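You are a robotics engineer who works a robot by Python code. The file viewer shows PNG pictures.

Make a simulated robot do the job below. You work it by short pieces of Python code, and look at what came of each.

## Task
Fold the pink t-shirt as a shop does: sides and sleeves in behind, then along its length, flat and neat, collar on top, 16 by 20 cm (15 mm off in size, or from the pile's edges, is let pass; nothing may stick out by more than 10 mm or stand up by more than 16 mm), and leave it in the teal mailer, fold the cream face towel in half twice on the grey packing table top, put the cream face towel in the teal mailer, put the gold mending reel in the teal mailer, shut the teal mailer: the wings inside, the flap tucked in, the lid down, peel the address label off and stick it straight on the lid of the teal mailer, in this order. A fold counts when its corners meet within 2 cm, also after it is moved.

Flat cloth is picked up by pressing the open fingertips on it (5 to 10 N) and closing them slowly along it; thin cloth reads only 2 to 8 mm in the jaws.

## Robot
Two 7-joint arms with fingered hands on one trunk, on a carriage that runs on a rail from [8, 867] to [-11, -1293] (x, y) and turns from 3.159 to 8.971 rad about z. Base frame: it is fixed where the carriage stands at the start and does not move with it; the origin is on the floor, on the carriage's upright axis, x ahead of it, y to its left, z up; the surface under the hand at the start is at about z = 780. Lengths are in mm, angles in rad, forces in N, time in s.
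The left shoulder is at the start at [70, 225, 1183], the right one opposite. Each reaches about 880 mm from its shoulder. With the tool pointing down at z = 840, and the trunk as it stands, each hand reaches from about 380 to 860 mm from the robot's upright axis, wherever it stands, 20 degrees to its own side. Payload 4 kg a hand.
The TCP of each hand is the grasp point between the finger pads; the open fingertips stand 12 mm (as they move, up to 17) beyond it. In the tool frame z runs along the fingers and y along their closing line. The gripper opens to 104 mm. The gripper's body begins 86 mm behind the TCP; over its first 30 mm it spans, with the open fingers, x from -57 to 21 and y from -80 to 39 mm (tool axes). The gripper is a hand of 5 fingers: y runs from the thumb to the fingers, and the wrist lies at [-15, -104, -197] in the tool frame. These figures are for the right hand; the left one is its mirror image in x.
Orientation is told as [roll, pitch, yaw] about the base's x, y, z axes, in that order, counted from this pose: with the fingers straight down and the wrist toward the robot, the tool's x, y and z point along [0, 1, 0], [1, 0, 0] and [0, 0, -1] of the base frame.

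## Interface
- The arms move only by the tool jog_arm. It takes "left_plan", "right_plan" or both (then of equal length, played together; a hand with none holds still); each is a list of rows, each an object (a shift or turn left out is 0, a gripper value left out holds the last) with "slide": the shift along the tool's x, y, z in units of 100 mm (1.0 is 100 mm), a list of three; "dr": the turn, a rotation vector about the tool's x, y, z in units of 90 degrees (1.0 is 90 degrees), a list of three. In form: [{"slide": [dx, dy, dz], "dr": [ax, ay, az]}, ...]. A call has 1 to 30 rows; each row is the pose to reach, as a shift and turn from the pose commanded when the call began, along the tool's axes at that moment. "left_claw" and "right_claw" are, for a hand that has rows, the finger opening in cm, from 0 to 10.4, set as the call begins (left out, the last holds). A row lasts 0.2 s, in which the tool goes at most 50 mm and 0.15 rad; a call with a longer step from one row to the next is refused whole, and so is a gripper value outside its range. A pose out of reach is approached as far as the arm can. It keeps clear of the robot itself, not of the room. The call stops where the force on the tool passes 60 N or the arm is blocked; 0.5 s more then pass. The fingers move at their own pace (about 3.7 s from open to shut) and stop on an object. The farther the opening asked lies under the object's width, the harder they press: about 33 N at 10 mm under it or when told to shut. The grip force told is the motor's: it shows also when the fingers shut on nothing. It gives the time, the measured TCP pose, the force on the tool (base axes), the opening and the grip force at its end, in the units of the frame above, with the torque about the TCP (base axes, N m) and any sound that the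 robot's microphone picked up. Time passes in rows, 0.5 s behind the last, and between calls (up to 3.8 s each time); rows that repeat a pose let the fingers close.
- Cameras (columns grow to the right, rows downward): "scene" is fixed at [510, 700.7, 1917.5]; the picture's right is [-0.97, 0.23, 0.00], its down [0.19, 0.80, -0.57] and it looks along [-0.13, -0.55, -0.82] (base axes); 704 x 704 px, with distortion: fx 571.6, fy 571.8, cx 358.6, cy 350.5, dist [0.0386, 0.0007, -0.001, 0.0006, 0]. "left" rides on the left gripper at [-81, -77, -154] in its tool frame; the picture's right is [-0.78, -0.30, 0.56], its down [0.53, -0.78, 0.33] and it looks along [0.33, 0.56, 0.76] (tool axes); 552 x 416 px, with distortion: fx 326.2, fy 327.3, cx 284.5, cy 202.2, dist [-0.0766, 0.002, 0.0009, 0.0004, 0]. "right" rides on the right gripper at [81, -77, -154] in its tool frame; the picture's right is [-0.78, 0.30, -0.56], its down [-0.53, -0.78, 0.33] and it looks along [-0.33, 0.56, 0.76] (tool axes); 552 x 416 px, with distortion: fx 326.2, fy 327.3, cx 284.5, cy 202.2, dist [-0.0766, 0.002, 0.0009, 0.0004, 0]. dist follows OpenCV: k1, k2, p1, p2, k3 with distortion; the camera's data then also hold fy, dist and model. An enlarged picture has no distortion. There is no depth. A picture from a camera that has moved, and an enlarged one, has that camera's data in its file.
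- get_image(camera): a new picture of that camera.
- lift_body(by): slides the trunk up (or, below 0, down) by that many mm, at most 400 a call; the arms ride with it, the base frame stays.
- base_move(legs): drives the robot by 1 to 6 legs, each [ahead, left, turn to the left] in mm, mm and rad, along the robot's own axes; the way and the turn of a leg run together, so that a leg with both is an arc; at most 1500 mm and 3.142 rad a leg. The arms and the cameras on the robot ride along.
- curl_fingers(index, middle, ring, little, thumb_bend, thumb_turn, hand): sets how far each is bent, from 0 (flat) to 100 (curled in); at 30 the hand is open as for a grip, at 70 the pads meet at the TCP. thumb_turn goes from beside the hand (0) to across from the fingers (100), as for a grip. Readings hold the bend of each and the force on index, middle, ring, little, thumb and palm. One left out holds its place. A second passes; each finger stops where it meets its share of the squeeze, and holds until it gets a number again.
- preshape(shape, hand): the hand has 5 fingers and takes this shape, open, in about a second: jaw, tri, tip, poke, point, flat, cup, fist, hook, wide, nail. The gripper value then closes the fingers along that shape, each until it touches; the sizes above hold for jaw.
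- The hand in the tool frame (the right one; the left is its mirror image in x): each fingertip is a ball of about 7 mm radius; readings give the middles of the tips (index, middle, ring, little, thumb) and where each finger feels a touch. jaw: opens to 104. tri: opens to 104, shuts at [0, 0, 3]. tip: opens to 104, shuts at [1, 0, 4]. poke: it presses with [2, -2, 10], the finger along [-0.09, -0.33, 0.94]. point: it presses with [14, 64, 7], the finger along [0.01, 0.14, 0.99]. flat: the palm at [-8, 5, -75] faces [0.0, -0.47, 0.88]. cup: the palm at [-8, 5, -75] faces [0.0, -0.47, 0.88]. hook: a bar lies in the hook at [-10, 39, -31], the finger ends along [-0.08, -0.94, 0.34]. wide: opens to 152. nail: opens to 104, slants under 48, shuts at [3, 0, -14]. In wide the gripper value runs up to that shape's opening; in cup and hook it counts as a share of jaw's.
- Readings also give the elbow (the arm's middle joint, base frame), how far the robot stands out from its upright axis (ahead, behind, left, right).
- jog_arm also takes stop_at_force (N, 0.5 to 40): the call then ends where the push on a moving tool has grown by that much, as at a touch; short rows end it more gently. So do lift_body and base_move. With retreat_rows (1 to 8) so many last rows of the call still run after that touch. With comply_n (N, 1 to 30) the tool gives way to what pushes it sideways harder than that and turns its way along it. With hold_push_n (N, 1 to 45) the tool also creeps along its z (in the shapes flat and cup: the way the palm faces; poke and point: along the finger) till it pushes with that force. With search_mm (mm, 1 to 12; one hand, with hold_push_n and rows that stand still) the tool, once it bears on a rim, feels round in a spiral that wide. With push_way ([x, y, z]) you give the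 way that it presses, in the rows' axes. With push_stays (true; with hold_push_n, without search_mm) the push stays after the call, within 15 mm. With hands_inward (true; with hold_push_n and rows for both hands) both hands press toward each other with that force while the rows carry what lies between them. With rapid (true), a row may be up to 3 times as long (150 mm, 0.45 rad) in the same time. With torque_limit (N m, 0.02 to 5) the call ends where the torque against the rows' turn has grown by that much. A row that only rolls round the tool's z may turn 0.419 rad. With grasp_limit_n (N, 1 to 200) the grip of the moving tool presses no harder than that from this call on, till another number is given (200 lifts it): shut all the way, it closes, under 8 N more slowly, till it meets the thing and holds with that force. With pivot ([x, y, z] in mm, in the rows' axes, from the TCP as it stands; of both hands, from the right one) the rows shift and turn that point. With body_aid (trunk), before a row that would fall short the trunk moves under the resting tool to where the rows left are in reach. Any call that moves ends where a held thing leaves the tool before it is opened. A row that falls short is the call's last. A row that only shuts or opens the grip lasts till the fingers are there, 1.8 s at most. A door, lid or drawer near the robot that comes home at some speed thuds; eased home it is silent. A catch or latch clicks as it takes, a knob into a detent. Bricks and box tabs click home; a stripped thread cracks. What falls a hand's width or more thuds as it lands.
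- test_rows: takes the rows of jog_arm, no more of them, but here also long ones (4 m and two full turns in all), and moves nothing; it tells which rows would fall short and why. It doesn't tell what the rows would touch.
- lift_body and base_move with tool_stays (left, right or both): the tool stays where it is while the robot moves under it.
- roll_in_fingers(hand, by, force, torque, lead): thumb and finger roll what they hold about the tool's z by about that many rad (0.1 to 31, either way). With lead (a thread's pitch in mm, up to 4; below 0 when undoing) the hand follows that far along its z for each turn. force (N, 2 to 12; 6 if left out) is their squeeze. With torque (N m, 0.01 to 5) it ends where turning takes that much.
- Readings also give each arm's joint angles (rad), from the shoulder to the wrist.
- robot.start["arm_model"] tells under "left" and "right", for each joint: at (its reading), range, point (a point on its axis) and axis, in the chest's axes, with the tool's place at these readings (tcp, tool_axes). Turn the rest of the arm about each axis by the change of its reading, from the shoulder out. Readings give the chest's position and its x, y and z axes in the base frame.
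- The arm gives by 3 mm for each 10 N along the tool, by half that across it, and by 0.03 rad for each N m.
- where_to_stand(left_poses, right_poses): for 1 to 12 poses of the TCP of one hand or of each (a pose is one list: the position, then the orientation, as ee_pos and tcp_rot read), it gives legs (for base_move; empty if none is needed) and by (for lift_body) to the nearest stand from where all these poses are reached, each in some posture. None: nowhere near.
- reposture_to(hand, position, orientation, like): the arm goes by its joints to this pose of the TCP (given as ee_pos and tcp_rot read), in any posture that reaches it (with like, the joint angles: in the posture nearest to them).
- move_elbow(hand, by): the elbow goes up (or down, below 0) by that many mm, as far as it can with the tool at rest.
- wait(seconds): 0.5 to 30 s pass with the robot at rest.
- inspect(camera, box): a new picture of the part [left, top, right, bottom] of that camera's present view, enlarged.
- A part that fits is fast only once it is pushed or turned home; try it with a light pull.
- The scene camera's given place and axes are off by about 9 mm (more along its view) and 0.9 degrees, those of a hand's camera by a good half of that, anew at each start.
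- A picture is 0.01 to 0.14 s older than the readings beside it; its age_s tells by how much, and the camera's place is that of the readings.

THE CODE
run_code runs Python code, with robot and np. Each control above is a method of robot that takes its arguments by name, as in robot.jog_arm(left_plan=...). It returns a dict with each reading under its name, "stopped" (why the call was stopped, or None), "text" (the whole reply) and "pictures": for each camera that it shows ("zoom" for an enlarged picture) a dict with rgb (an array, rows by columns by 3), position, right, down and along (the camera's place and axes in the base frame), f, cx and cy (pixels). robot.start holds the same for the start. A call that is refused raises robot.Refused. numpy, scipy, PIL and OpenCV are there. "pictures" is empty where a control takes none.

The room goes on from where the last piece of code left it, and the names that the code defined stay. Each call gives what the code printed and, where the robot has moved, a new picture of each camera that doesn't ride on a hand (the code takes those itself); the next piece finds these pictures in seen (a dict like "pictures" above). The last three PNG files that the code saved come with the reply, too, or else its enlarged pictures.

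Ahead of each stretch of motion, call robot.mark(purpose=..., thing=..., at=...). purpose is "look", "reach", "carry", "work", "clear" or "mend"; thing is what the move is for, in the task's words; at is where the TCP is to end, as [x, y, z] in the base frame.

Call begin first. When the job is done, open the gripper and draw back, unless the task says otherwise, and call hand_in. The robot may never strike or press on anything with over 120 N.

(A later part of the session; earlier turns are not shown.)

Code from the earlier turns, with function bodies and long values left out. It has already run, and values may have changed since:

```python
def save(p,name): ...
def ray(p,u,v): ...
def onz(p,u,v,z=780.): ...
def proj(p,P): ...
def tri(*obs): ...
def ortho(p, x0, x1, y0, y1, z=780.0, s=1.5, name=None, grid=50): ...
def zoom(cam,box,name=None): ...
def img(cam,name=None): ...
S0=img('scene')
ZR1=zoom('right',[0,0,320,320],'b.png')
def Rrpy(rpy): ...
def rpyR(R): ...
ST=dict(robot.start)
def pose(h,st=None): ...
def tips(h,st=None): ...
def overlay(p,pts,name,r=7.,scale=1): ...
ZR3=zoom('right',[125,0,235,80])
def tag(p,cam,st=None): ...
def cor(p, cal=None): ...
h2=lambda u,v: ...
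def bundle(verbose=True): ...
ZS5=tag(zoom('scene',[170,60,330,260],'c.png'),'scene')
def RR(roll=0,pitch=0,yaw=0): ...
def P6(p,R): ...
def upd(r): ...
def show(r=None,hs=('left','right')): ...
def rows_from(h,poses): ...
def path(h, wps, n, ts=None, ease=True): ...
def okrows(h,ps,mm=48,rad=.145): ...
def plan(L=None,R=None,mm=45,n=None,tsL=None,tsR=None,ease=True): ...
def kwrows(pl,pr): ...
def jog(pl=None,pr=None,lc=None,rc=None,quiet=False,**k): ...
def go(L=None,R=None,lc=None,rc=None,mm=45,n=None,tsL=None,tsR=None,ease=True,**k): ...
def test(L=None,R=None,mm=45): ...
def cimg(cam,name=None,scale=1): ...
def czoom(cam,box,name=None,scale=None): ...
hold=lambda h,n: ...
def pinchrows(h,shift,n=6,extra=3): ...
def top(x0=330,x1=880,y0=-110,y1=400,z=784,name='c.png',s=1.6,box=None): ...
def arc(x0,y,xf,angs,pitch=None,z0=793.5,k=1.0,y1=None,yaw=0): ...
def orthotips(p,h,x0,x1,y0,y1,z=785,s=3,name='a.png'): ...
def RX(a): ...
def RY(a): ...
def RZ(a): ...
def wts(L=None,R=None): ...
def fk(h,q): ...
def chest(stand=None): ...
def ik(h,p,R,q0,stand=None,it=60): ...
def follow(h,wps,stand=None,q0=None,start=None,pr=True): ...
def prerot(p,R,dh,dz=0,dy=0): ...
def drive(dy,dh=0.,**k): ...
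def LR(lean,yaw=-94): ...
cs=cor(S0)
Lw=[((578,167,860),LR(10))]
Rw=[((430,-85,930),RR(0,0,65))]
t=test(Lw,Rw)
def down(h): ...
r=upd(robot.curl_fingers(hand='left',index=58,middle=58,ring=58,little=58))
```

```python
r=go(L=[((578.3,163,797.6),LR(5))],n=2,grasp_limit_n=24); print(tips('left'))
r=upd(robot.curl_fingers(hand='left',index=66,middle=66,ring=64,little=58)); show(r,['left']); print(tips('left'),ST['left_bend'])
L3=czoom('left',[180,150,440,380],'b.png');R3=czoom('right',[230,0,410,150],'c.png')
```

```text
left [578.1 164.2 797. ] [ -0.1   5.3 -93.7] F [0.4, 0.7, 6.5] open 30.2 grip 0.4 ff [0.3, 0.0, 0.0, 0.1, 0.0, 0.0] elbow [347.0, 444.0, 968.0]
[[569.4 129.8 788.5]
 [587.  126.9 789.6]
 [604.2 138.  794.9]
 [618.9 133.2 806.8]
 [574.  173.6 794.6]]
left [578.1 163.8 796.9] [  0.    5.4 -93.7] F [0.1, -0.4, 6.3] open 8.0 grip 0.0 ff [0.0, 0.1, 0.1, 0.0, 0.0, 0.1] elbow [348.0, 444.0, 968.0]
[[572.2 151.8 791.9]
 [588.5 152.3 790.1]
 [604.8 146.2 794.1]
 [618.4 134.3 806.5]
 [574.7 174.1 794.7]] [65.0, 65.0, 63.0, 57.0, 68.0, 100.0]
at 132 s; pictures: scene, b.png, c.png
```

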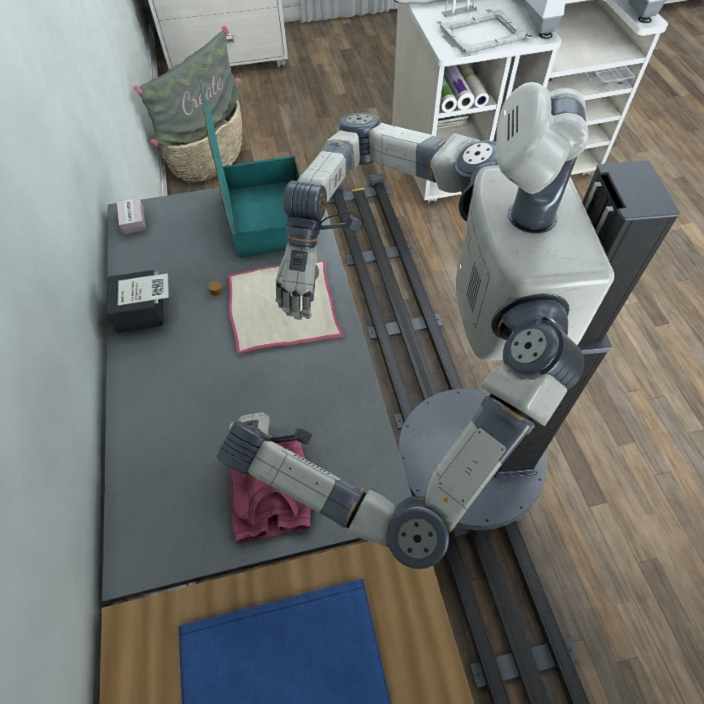

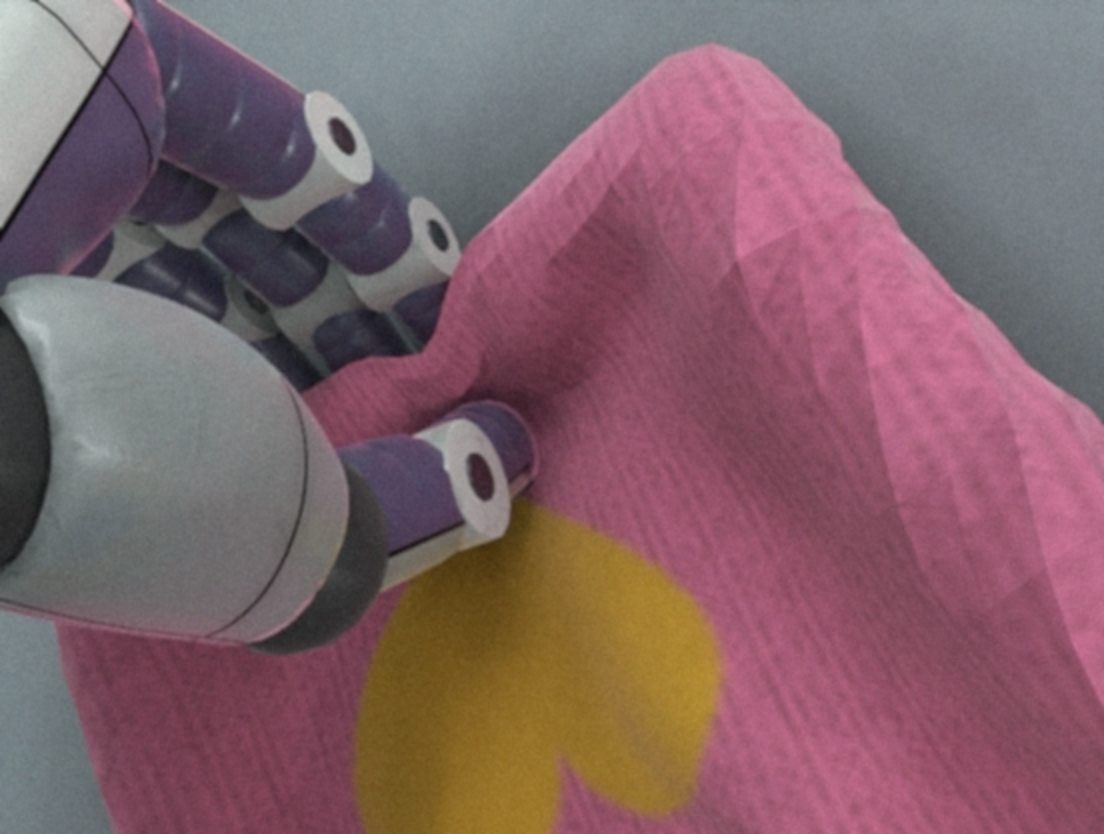

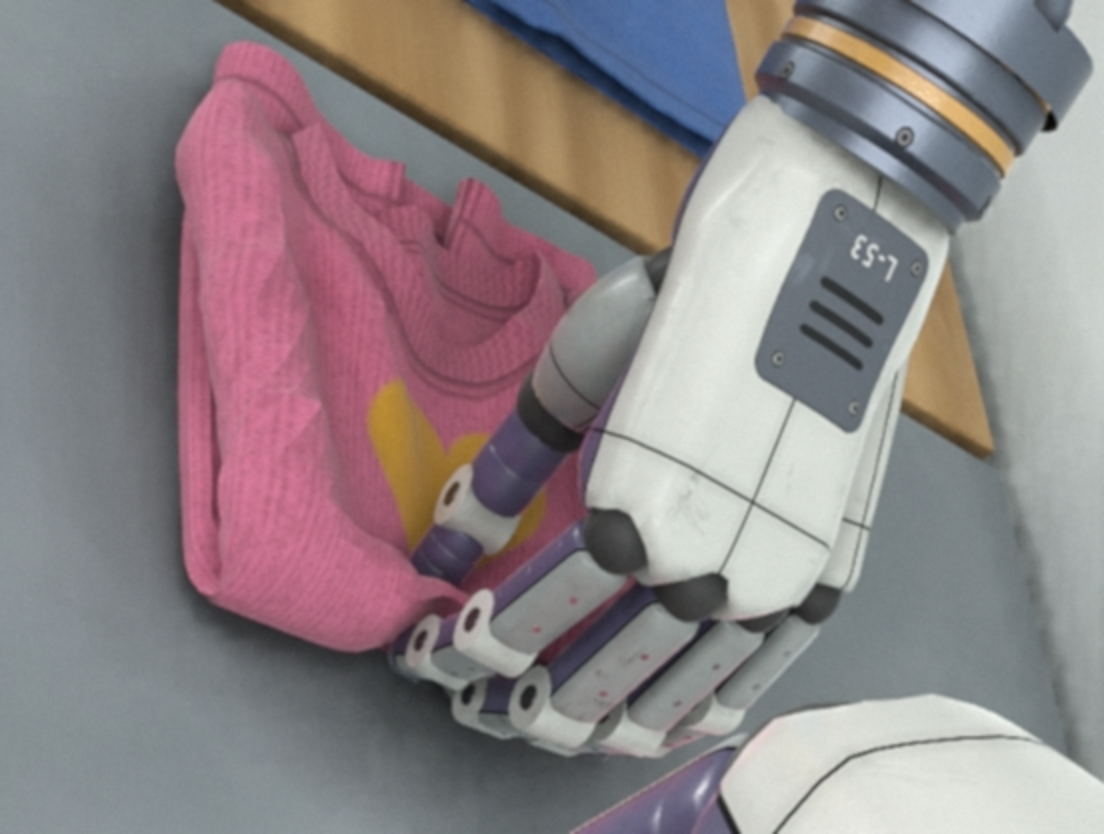

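```python
r=jog([(pose('left')[0]+[0,0,0.7],pose('left')[1])]*4,None,lc=0,grasp_limit_n=20); print(ST['left_fingertips'])
robot.mark(purpose='carry',thing='pink t-shirt',at=[570,170,850])
r=go(L=[((578,164,815),LR(14)),((570,170,850),LR(30))],n=7); print(ST['left_fingertips'])
L3=cimg('left','b.png',2);R3=czoom('right',[200,0,440,180],'c.png')
```

```text
left [578.  164.3 797. ] [ -0.1   5.4 -93.8] F [-1.2, -0.1, 5.1] open 0.0 grip 19.8 ff [0.0, 0.1, 0.1, 0.0, 0.0, 0.0] elbow [348.0, 444.0, 968.0]
[[-2.7, 5.0, 3.8], [10.8, 3.3, 3.7], [28.4, 0.1, -0.5], [42.8, 2.3, -12.3], [-0.6, -10.2, 2.5]]
left [570.5 170.7 847.6] [ -2.4  29.9 -94.5] F [0.7, 0.5, -0.3] open 0.0 grip 20.1 ff [0.1, 0.1, 0.1, 0.0, 0.1, 0.0] elbow [392.0, 404.0, 1010.0]
[[-2.3, 5.9, 4.9], [10.8, 3.3, 3.7], [28.4, 0.1, -0.5], [42.8, 2.3, -12.3], [-0.7, -9.3, 2.8]]
at 136 s; pictures: scene, b.png, c.png
```

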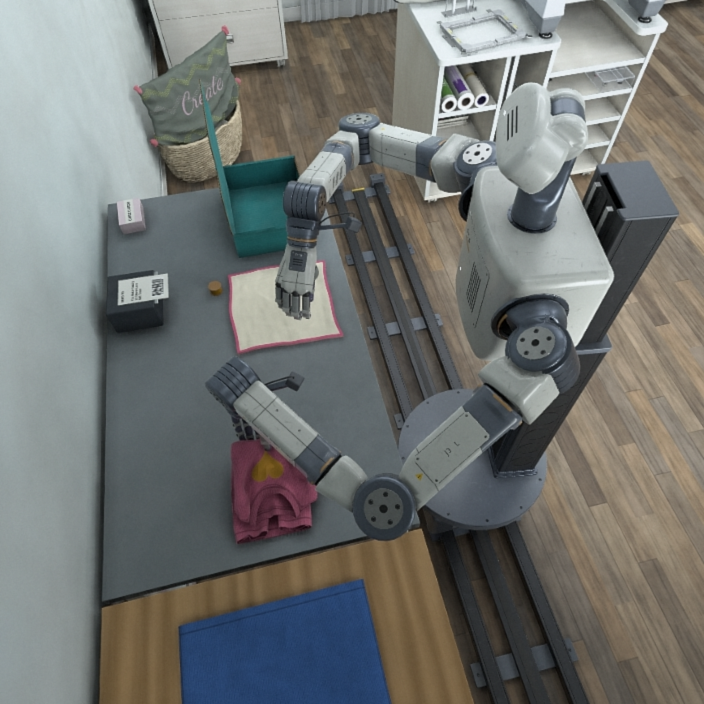

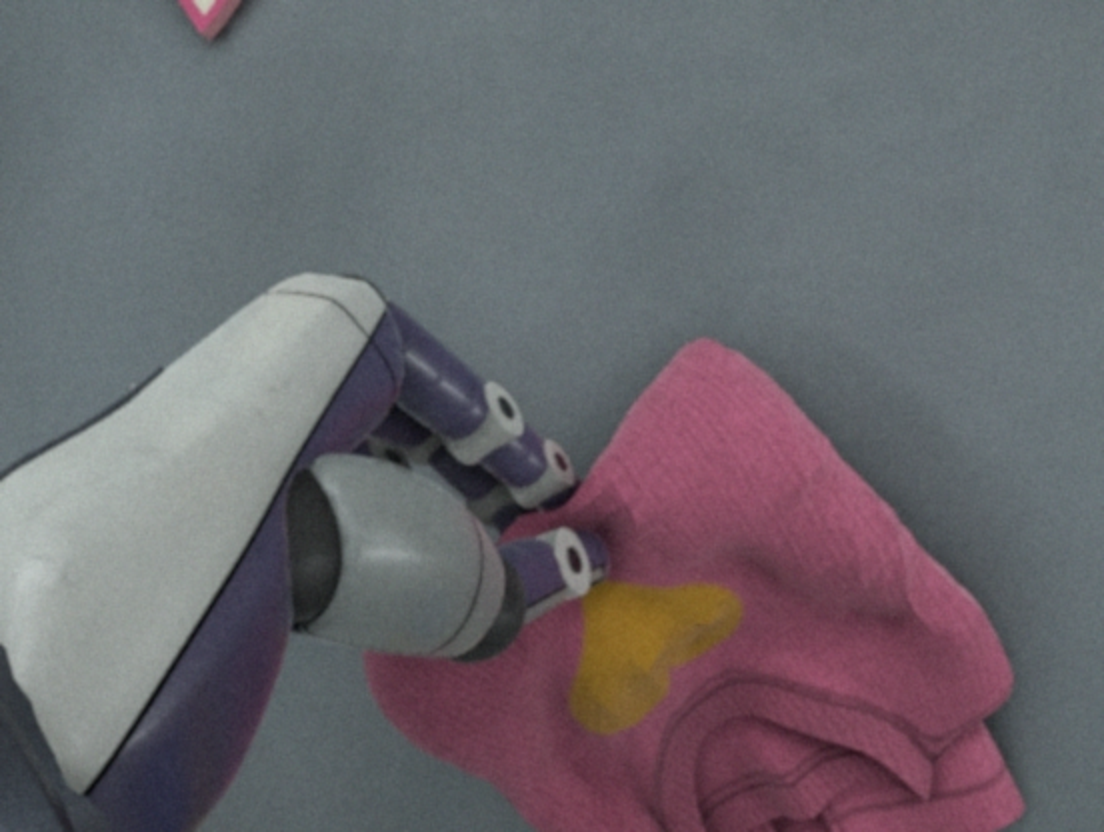

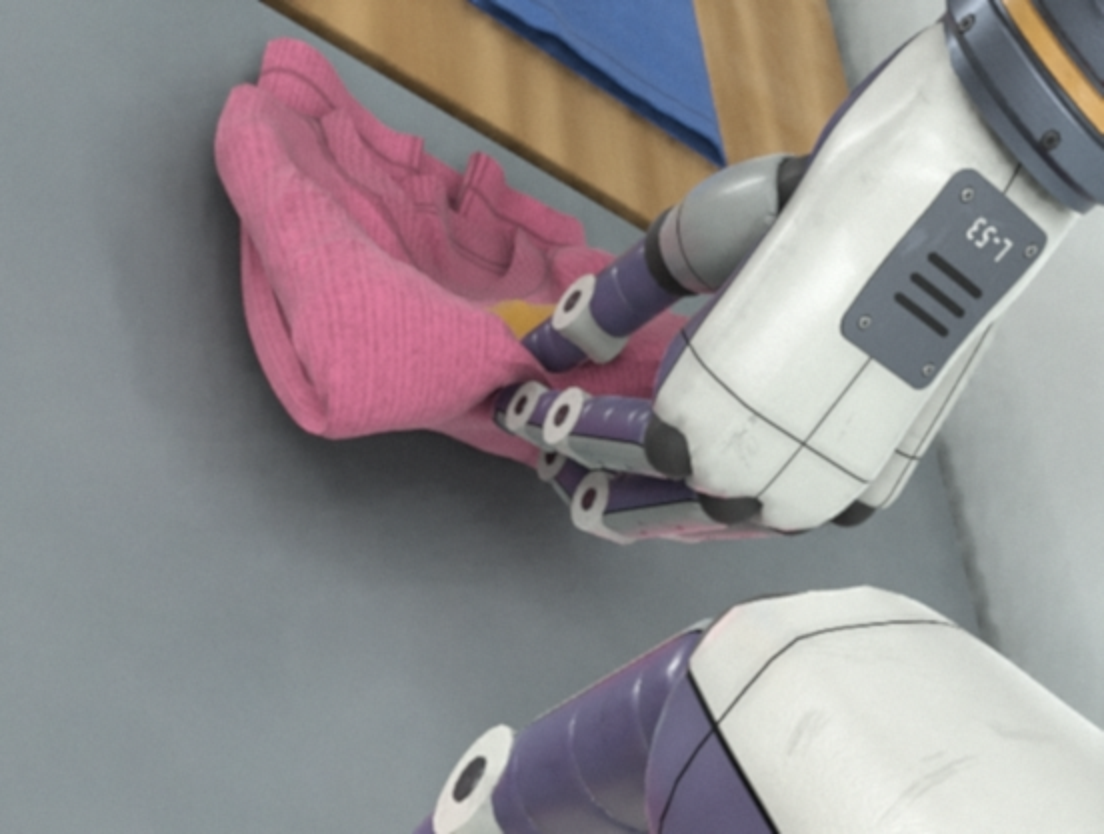

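```python
robot.mark(purpose='carry',thing='pink t-shirt',at=[570,170,1020])
r=upd(robot.lift_body(by=170)); show(r)
L3=cimg('left','b.png',2);R3=czoom('right',[160,0,440,220],'c.png'); z=czoom('scene',[170,360,330,540],'a.png')
```

```text
left [ 571.2  170.6 1016.6] [ -2.5  29.9 -94.5] F [0.5, 0.4, -0.3] open 0.0 grip 19.4 ff [0.0, 0.0, 0.0, 0.0, 0.1, 0.0] elbow [393.0, 405.0, 1181.0]
right [ 430.2  -85.8 1098.7] [-0.2  0.  65.2] F [0.2, 0.1, 0.1] open 29.4 grip 0.1 ff [0.0, 0.0, 0.1, 0.1, 0.1, 0.1] elbow [223.0, -446.0, 1230.0]
at 141 s; pictures: scene, b.png, c.png, a.png
```

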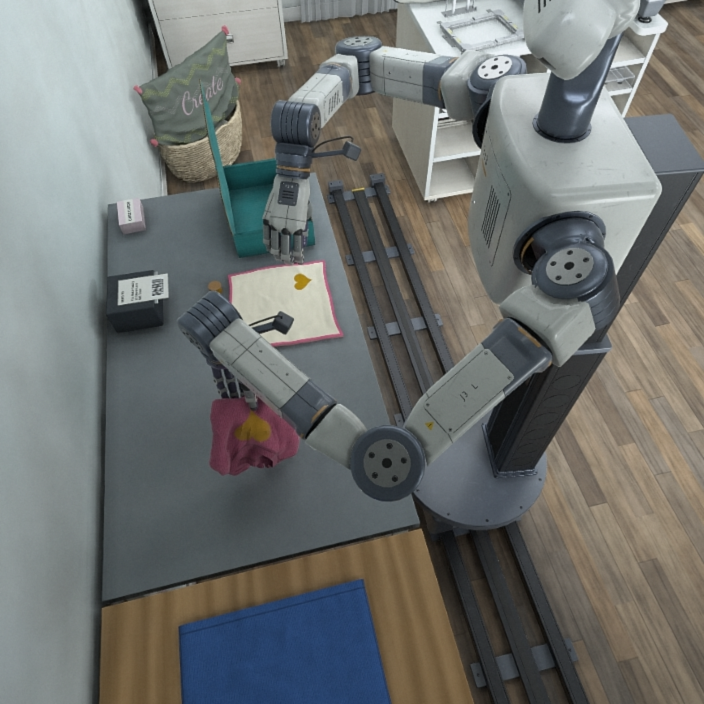

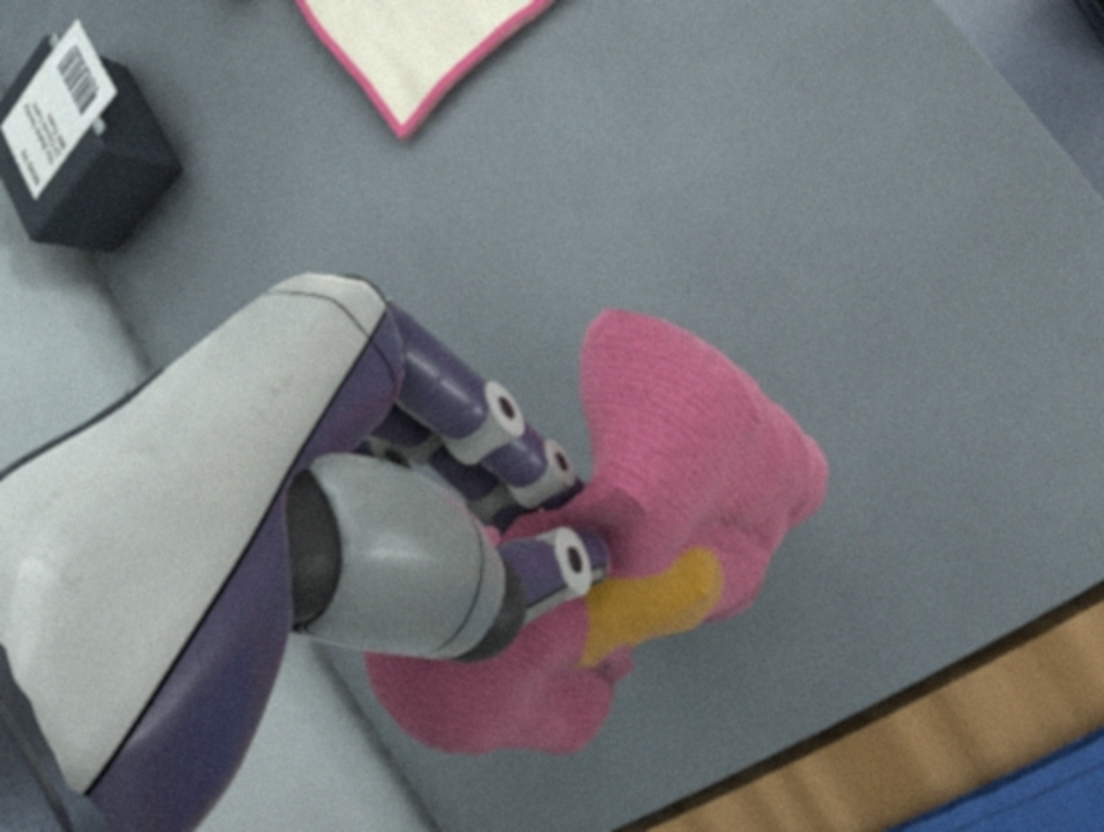

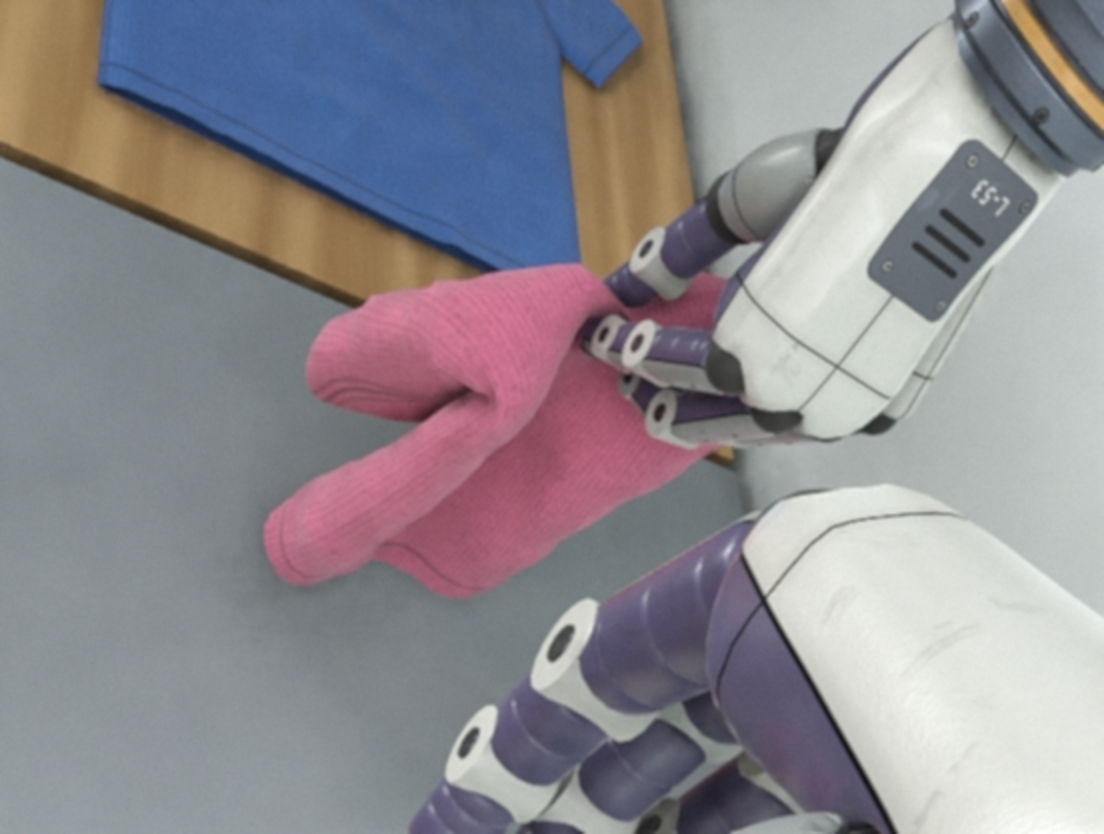

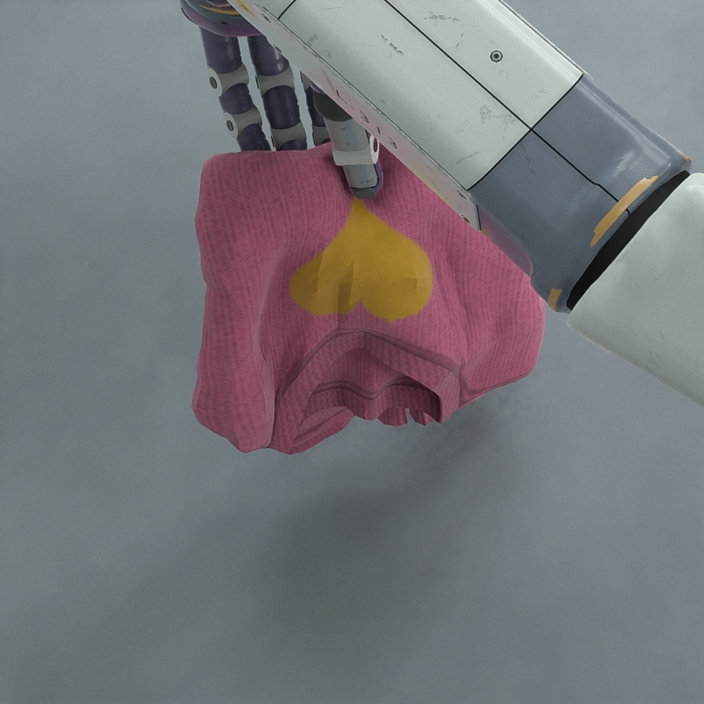

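```python
robot.mark(purpose='carry',thing='pink t-shirt',at=[457,-365,1005])
Lw=[((463,245,1005),LR(28,-93))]; Rw=[((425,-130,1070),RR(0,0,65))]
t=test(Lw,Rw)
if 'every row' in t['text']:
    r=go(Lw,Rw,mm=20)
    r=drive(-610)
    L3=cimg('left','b.png',2);R3=cimg('right','c.png',2); z=czoom('scene',[190,130,350,310],'a.png')
```

```text
4 every row is in reach
left fingertips at the last pose, as now bent (base frame): [[457.0, 243.0, 999.0], [473.0, 244.0, 1001.0], [491.0, 244.0, 1005.0], [505.0, 236.0, 1015.0], [461.0, 256.0, 1008.0]]
right fingertips at the last pose, as now bent (base frame): [[428.0, -107.0, 1067.0], [444.0, -114.0, 1067.0], [458.0, -121.0, 1071.0], [473.0, -125.0, 1083.0], [414.0, -150.0, 1068.0]]
left [ 462.4  245.8 1006.5] [ -1.5  28.2 -93.7] F [0.7, 0.3, -0.3] open 0.0 grip 20.0 ff [0.0, 0.0, 0.0, 0.0, 0.0, 0.0] elbow [314.0, 511.0, 1179.0]
right [ 424.1 -129.7 1071. ] [ 0.2  0.  64.7] F [0.1, -0.1, -0.1] open 29.4 grip 0.1 ff [0.2, 0.0, 0.1, 0.0, 0.0, 0.0] elbow [183.0, -468.0, 1225.0]
left [ 458.  -356.2 1006.2] [ -1.6  28.2 -93.7] F [0.6, 0.4, -0.3] open 0.0 grip 19.7 ff [0.0, 0.0, 0.0, 0.0, 0.1, 0.0] elbow [309.0, -92.0, 1179.0]
right [ 419.1 -731.1 1071.1] [ 0.2  0.1 64.7] F [0.1, -0.1, 0.0] open 29.4 grip 0.1 ff [0.0, 0.0, 0.0, 0.0, 0.0, 0.0] elbow [178.0, -1071.0, 1225.0]
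[-4.8, -539.2, 1302.5] [-3.7, -541.7, -0.15]
at 149 s; pictures: scene, b.png, c.png, a.png
```

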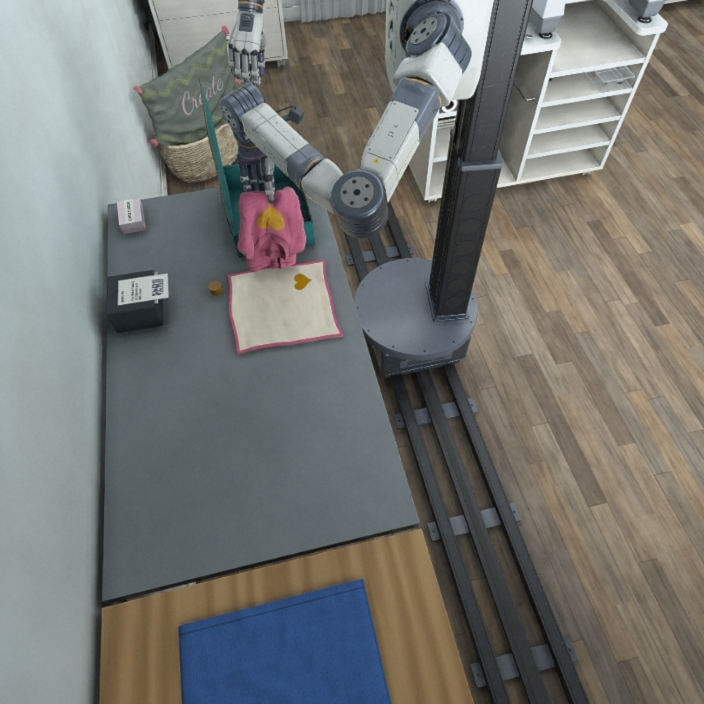

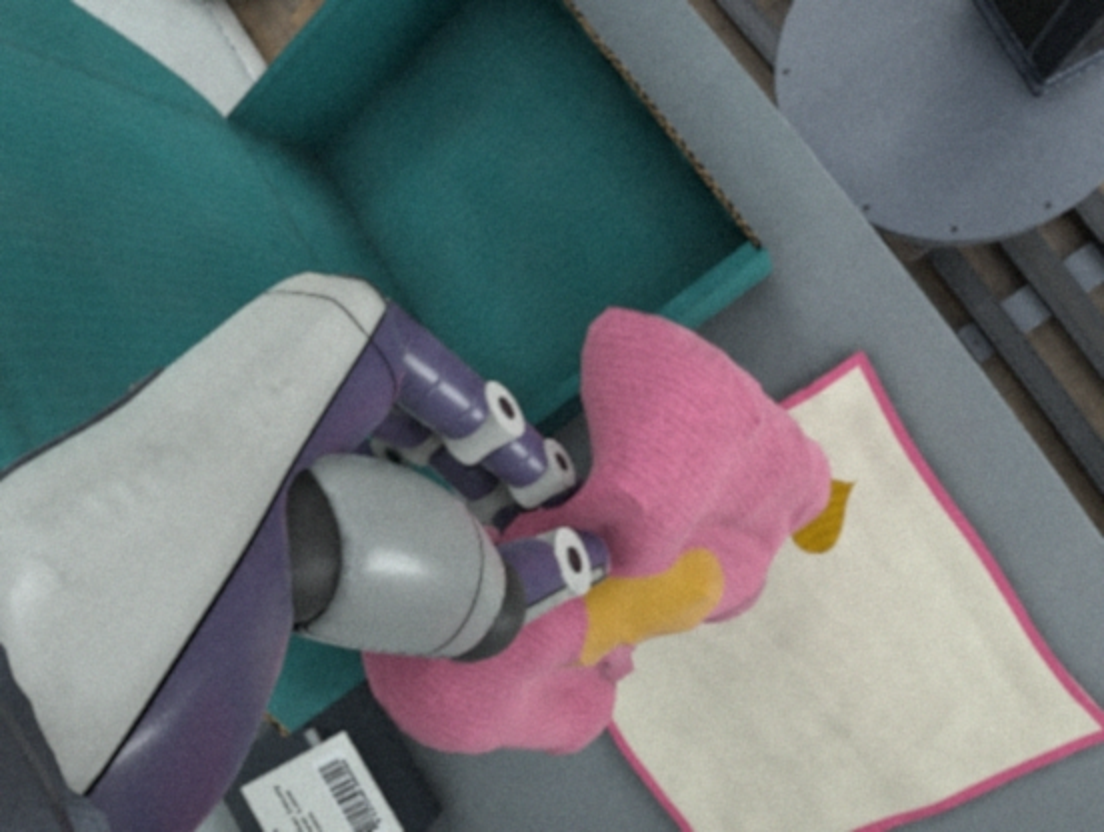

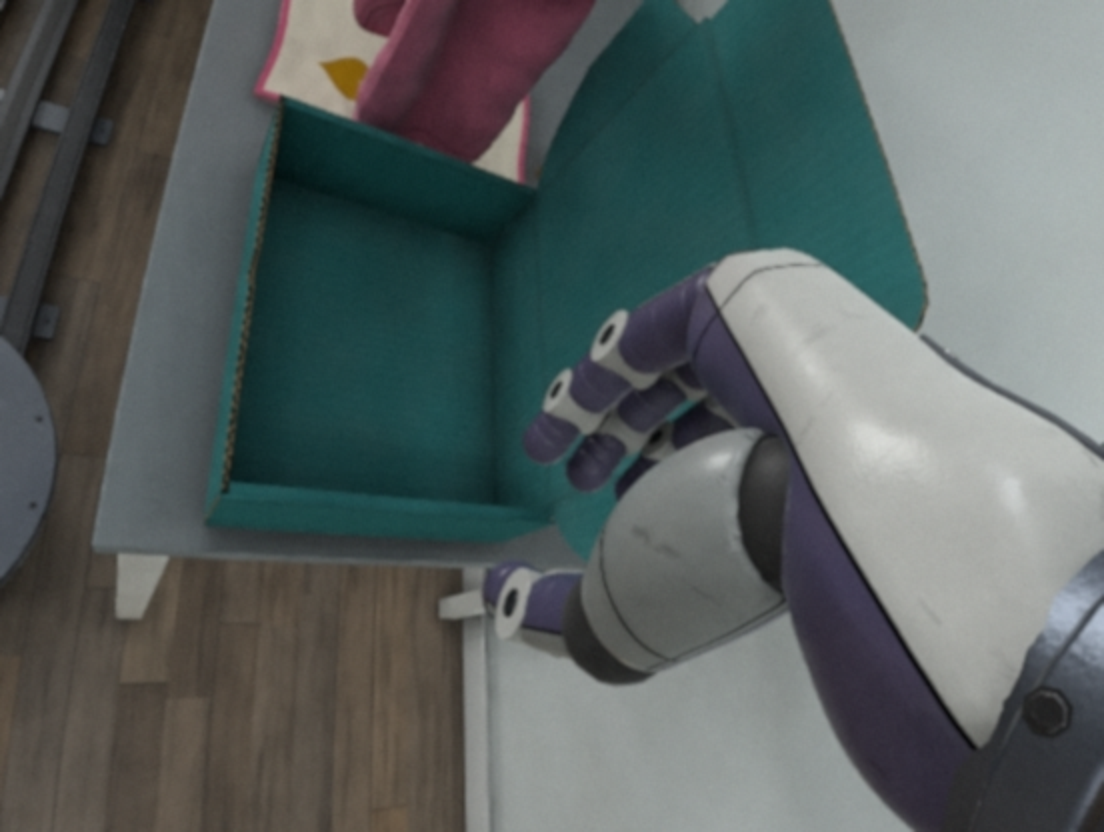

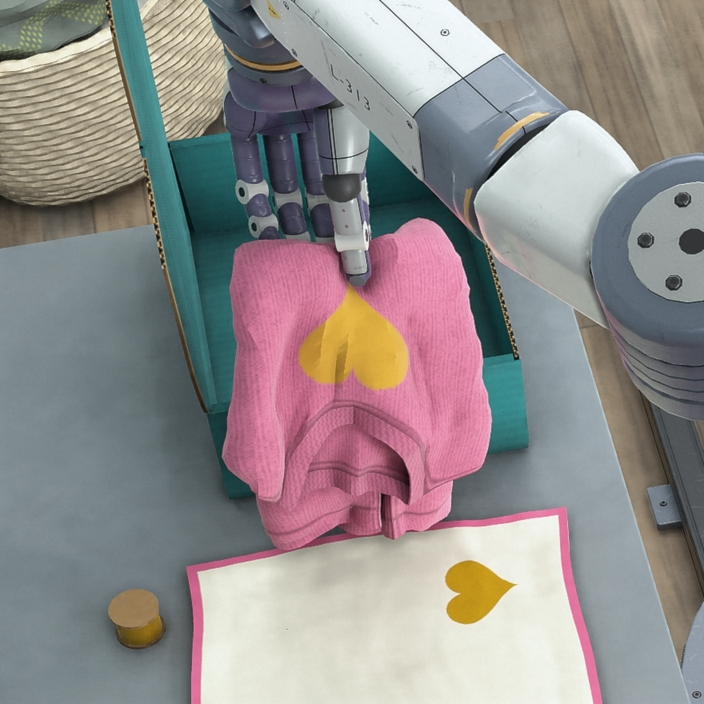

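```python
M_R=R3; M_L=L3; M_S=z; M_ST=dict(ST)
M1=czoom('right',[90,30,300,280],'a.png'); M2=czoom('right',[250,0,480,180],'b.png'); M3=czoom('left',[0,0,400,240],'c.png')
```

```text
at 152 s; pictures: a.png, b.png, c.png
```

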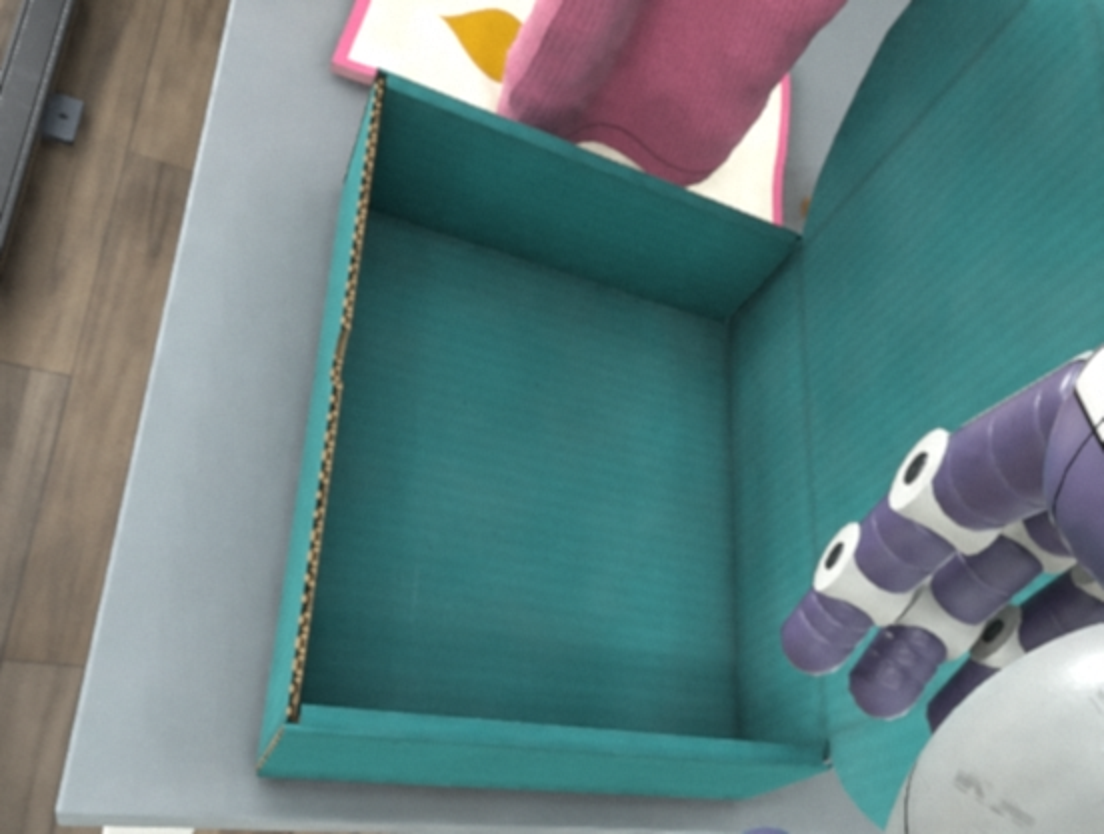

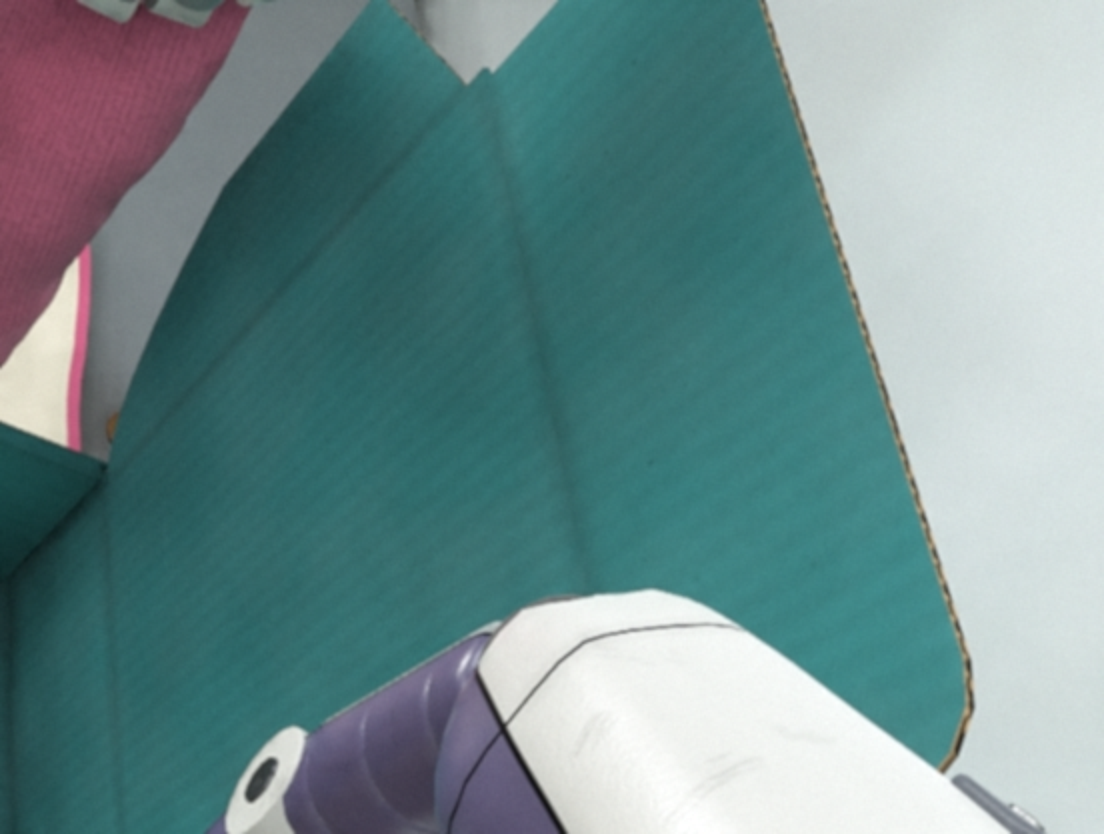

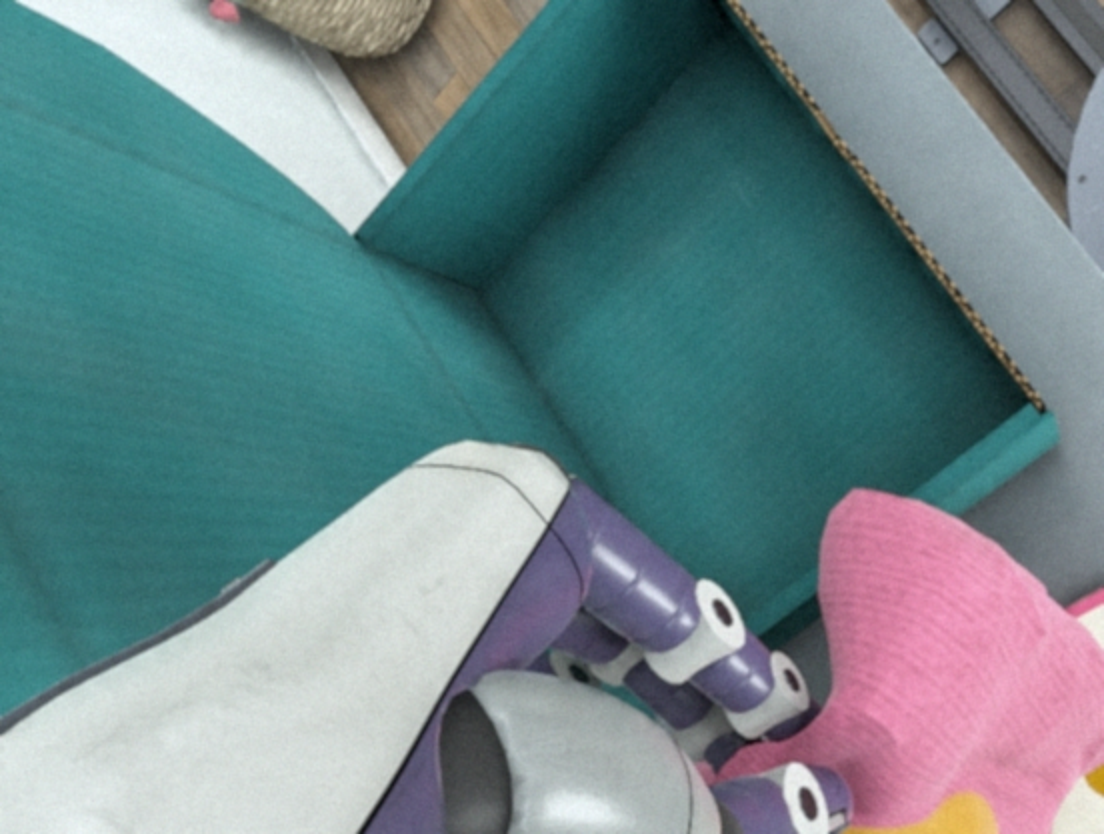

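```python
a,b,c=cor(M1),cor(M2),cor(M3); s5=cor(ZS5)
print('front-left top inner',*tri((a,*h2(386,82)),(c,*h2(1033,403))))
print('back-right top outer',*tri((a,*h2(830,760)),(c,*h2(356,235)),(s5,256,371)))
print('back-right floor',*tri((c,*h2(480,290)),(s5,276,456)))
for n,uv in dict(FLin=(386,82),FLout=(380,69),BLin=(797,243),BLout=(802,236),FRin=(302,706),FRout=(285,724),BRin=(826,743),BRout=(830,760)).items(): print(n,onz(a,*h2(*uv),861))
for n,uv in dict(floorBL=(728,320),floorFL=(370,210)).items(): print(n,onz(a,*h2(*uv),784))
print('table corner',onz(a,*h2(58,812),780.8))
r1=cor(ZR1)
print('lid TL',*tri((b,*h2(490,69)),(r1,331,94)))
print('wing L root top',*tri((b,*h2(468,84)),(r1,324,98)))
print('wing L tip',*tri((cor(M_R),*h2(665,-12)),(cor(ZR3),*h2(462,345)),(cor(M_L),*h2(285,733))))
print('wing L knee',*tri((b,*h2(226,186)),(r1,214,128)))
print('flap TR',*tri((b,*h2(968,690)),(s5,177,69)))
print('flap TL',*tri((r1,395,38),(s5,206,275)))
```

```text
front-left top inner [ 362.8 -413.8  859.4] [0.5, 0.5]
back-right top outer [ 559.9 -684.9  861.2] [1.0, 1.3, 1.6]
back-right floor [ 558.3 -677.8  782.1] [0.6, 0.6]
FLin [ 362.2 -415.3  861. ]
FLout [ 359.4 -409.7  861. ]
BLin [ 559.9 -417.7  861. ]
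BLout [ 563.3 -411.9  861. ]
FRin [ 359.8 -678.9  861. ]
FRout [ 355.6 -685.1  861. ]
BRin [ 559.4 -678.3  861. ]
BRout [ 560.9 -685.5  861. ]
floorBL [ 560.6 -416.9  784. ]
floorFL [ 371.3 -419.3  784. ]
table corner [ 299.4 -701.1  780.8]
lid TL [ 563.2 -421.4 1060. ] [0.1, 0.1]
wing L root top [ 563.1 -418.8 1052.5] [0.2, 0.2]
wing L tip [ 567.6 -351.6 1026.9] [1.1, 1.9, 0.9]
wing L knee [ 561.4 -354.3  947.2] [1.0, 1.0]
flap TR [ 560.7 -654.1 1130.1] [0.1, 0.1]
flap TL [ 564.  -433.7 1126. ] [0.5, 0.5]
at 152 s; pictures: none, as the robot has not moved
```

```python
robot.mark(purpose='carry',thing='pink t-shirt',at=[458,-540,908])
Lw=[((458,-415,997),LR(28,-93)),((458,-470,974),LR(26,-93)),((458,-515,938),LR(22,-93)),((458,-540,908),LR(18,-93))]
t=test(Lw)
if 'every row' in t['text']:
    r=go(Lw,n=16)
    L3=cimg('left','b.png',2);R3=czoom('right',[80,0,360,280],'c.png'); z=czoom('scene',[190,120,350,300],'a.png')
```

```text
7 every row is in reach
left fingertips at the last pose, as now bent (base frame): [[452.0, -545.0, 901.0], [468.0, -543.0, 903.0], [485.0, -542.0, 907.0], [500.0, -549.0, 918.0], [456.0, -530.0, 908.0]]
left [ 457.7 -541.   907.9] [ -0.8  18.  -93.1] F [0.2, 0.7, -0.1] open 0.0 grip 19.7 ff [0.0, 0.0, 0.0, 0.0, 0.0, 0.0] elbow [344.0, -213.0, 1099.0]
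at 157 s; pictures: scene, b.png, c.png, a.png
```

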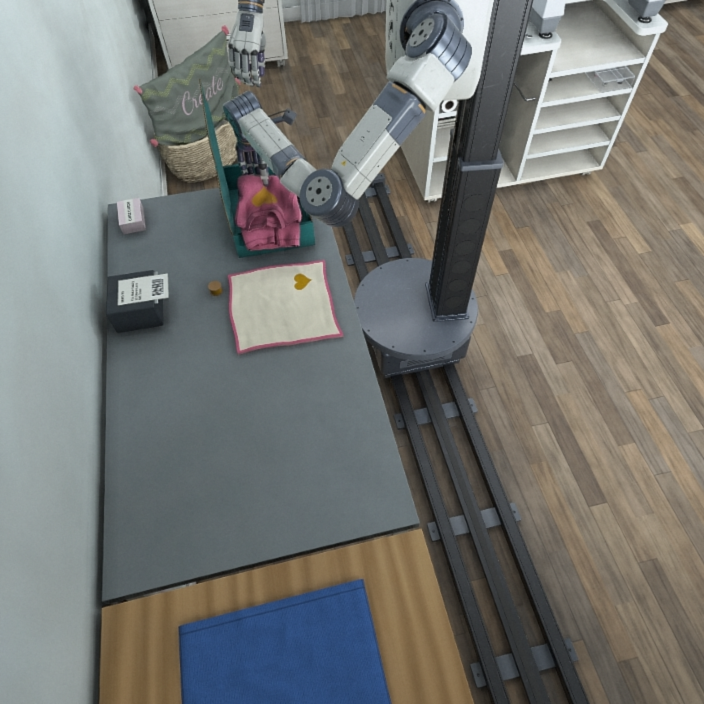

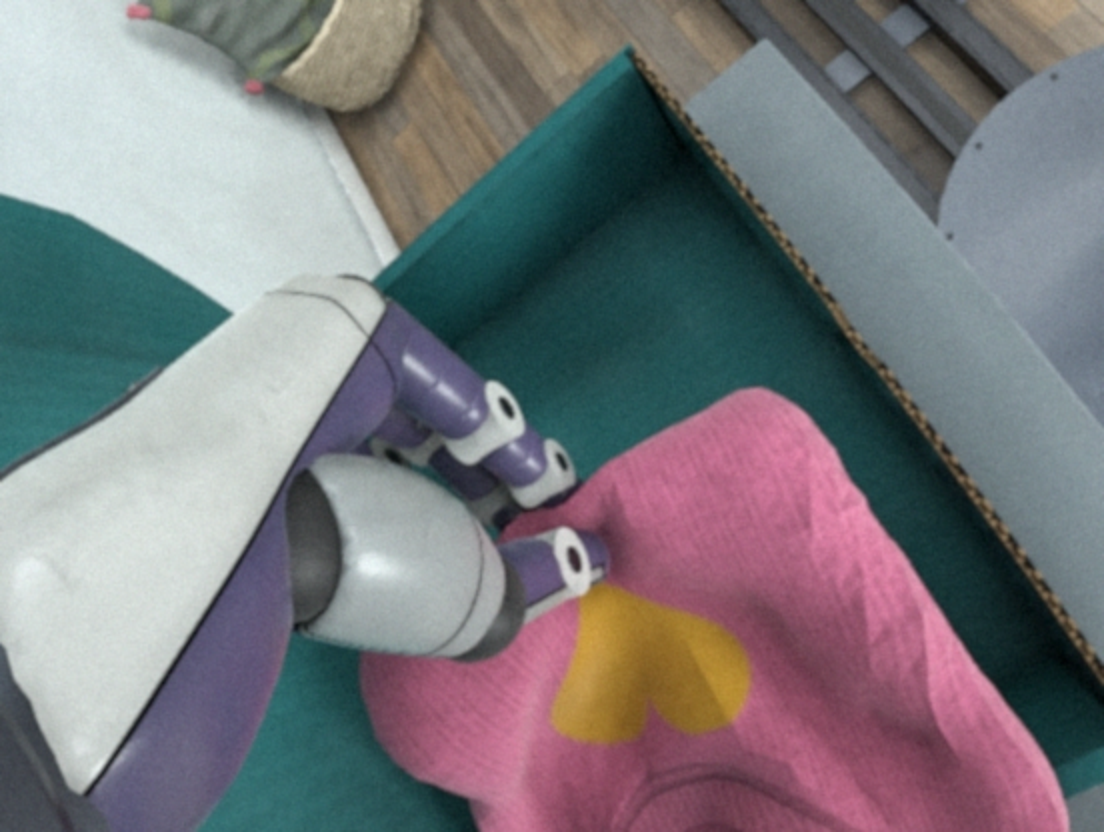

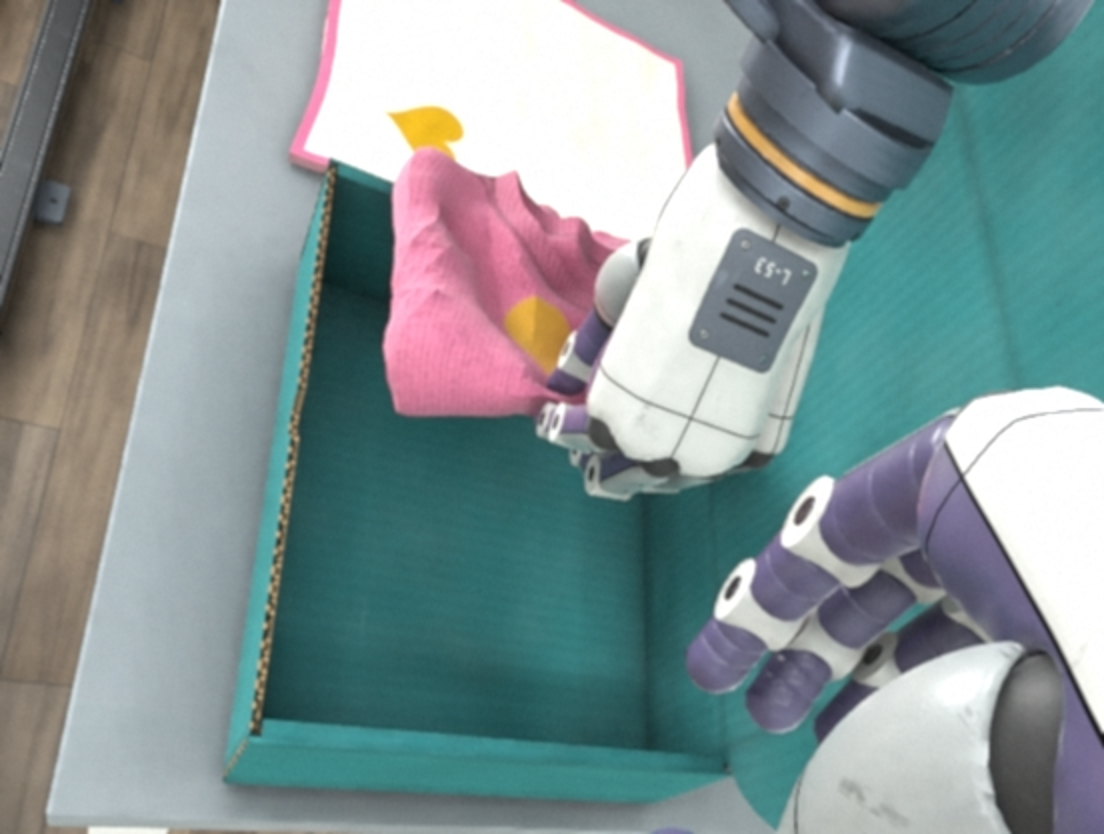

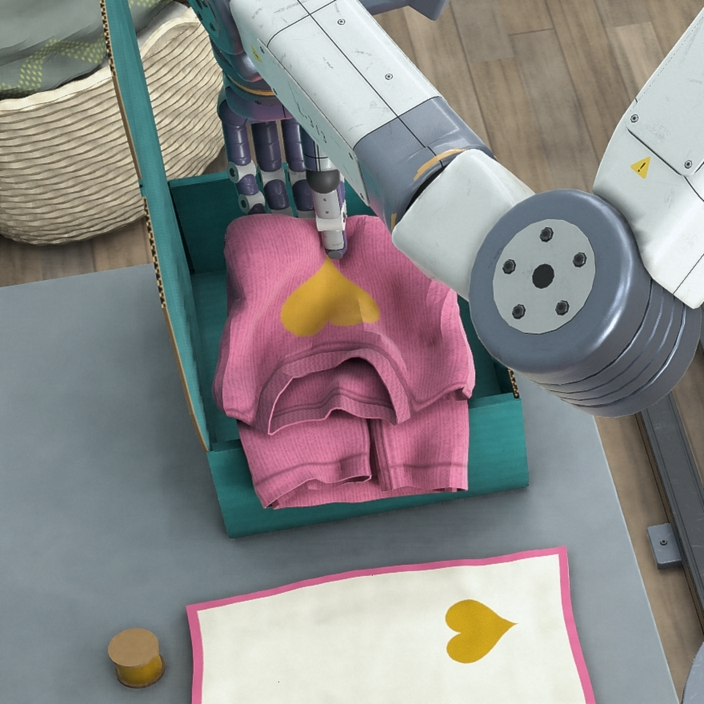

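```python
robot.mark(purpose='carry',thing='pink t-shirt',at=[458,-603,825])
Lw=[((458,-568,878),LR(14,-93)),((458,-592,846),LR(10,-93)),((458,-603,825),LR(8,-93))]
r=go(Lw,n=12)
L3=cimg('left','b.png',2);R3=czoom('right',[80,0,360,280],'c.png'); z=czoom('scene',[205,140,330,270],'a.png')
```

```text
left [ 457.3 -603.5  825.1] [ -0.7   7.8 -93.1] F [0.2, 0.1, 0.2] open 0.0 grip 20.0 ff [0.0, 0.0, 0.0, 0.0, 0.1, 0.0] elbow [321.0, -250.0, 1058.0]
at 161 s; pictures: scene, b.png, c.png, a.png
```

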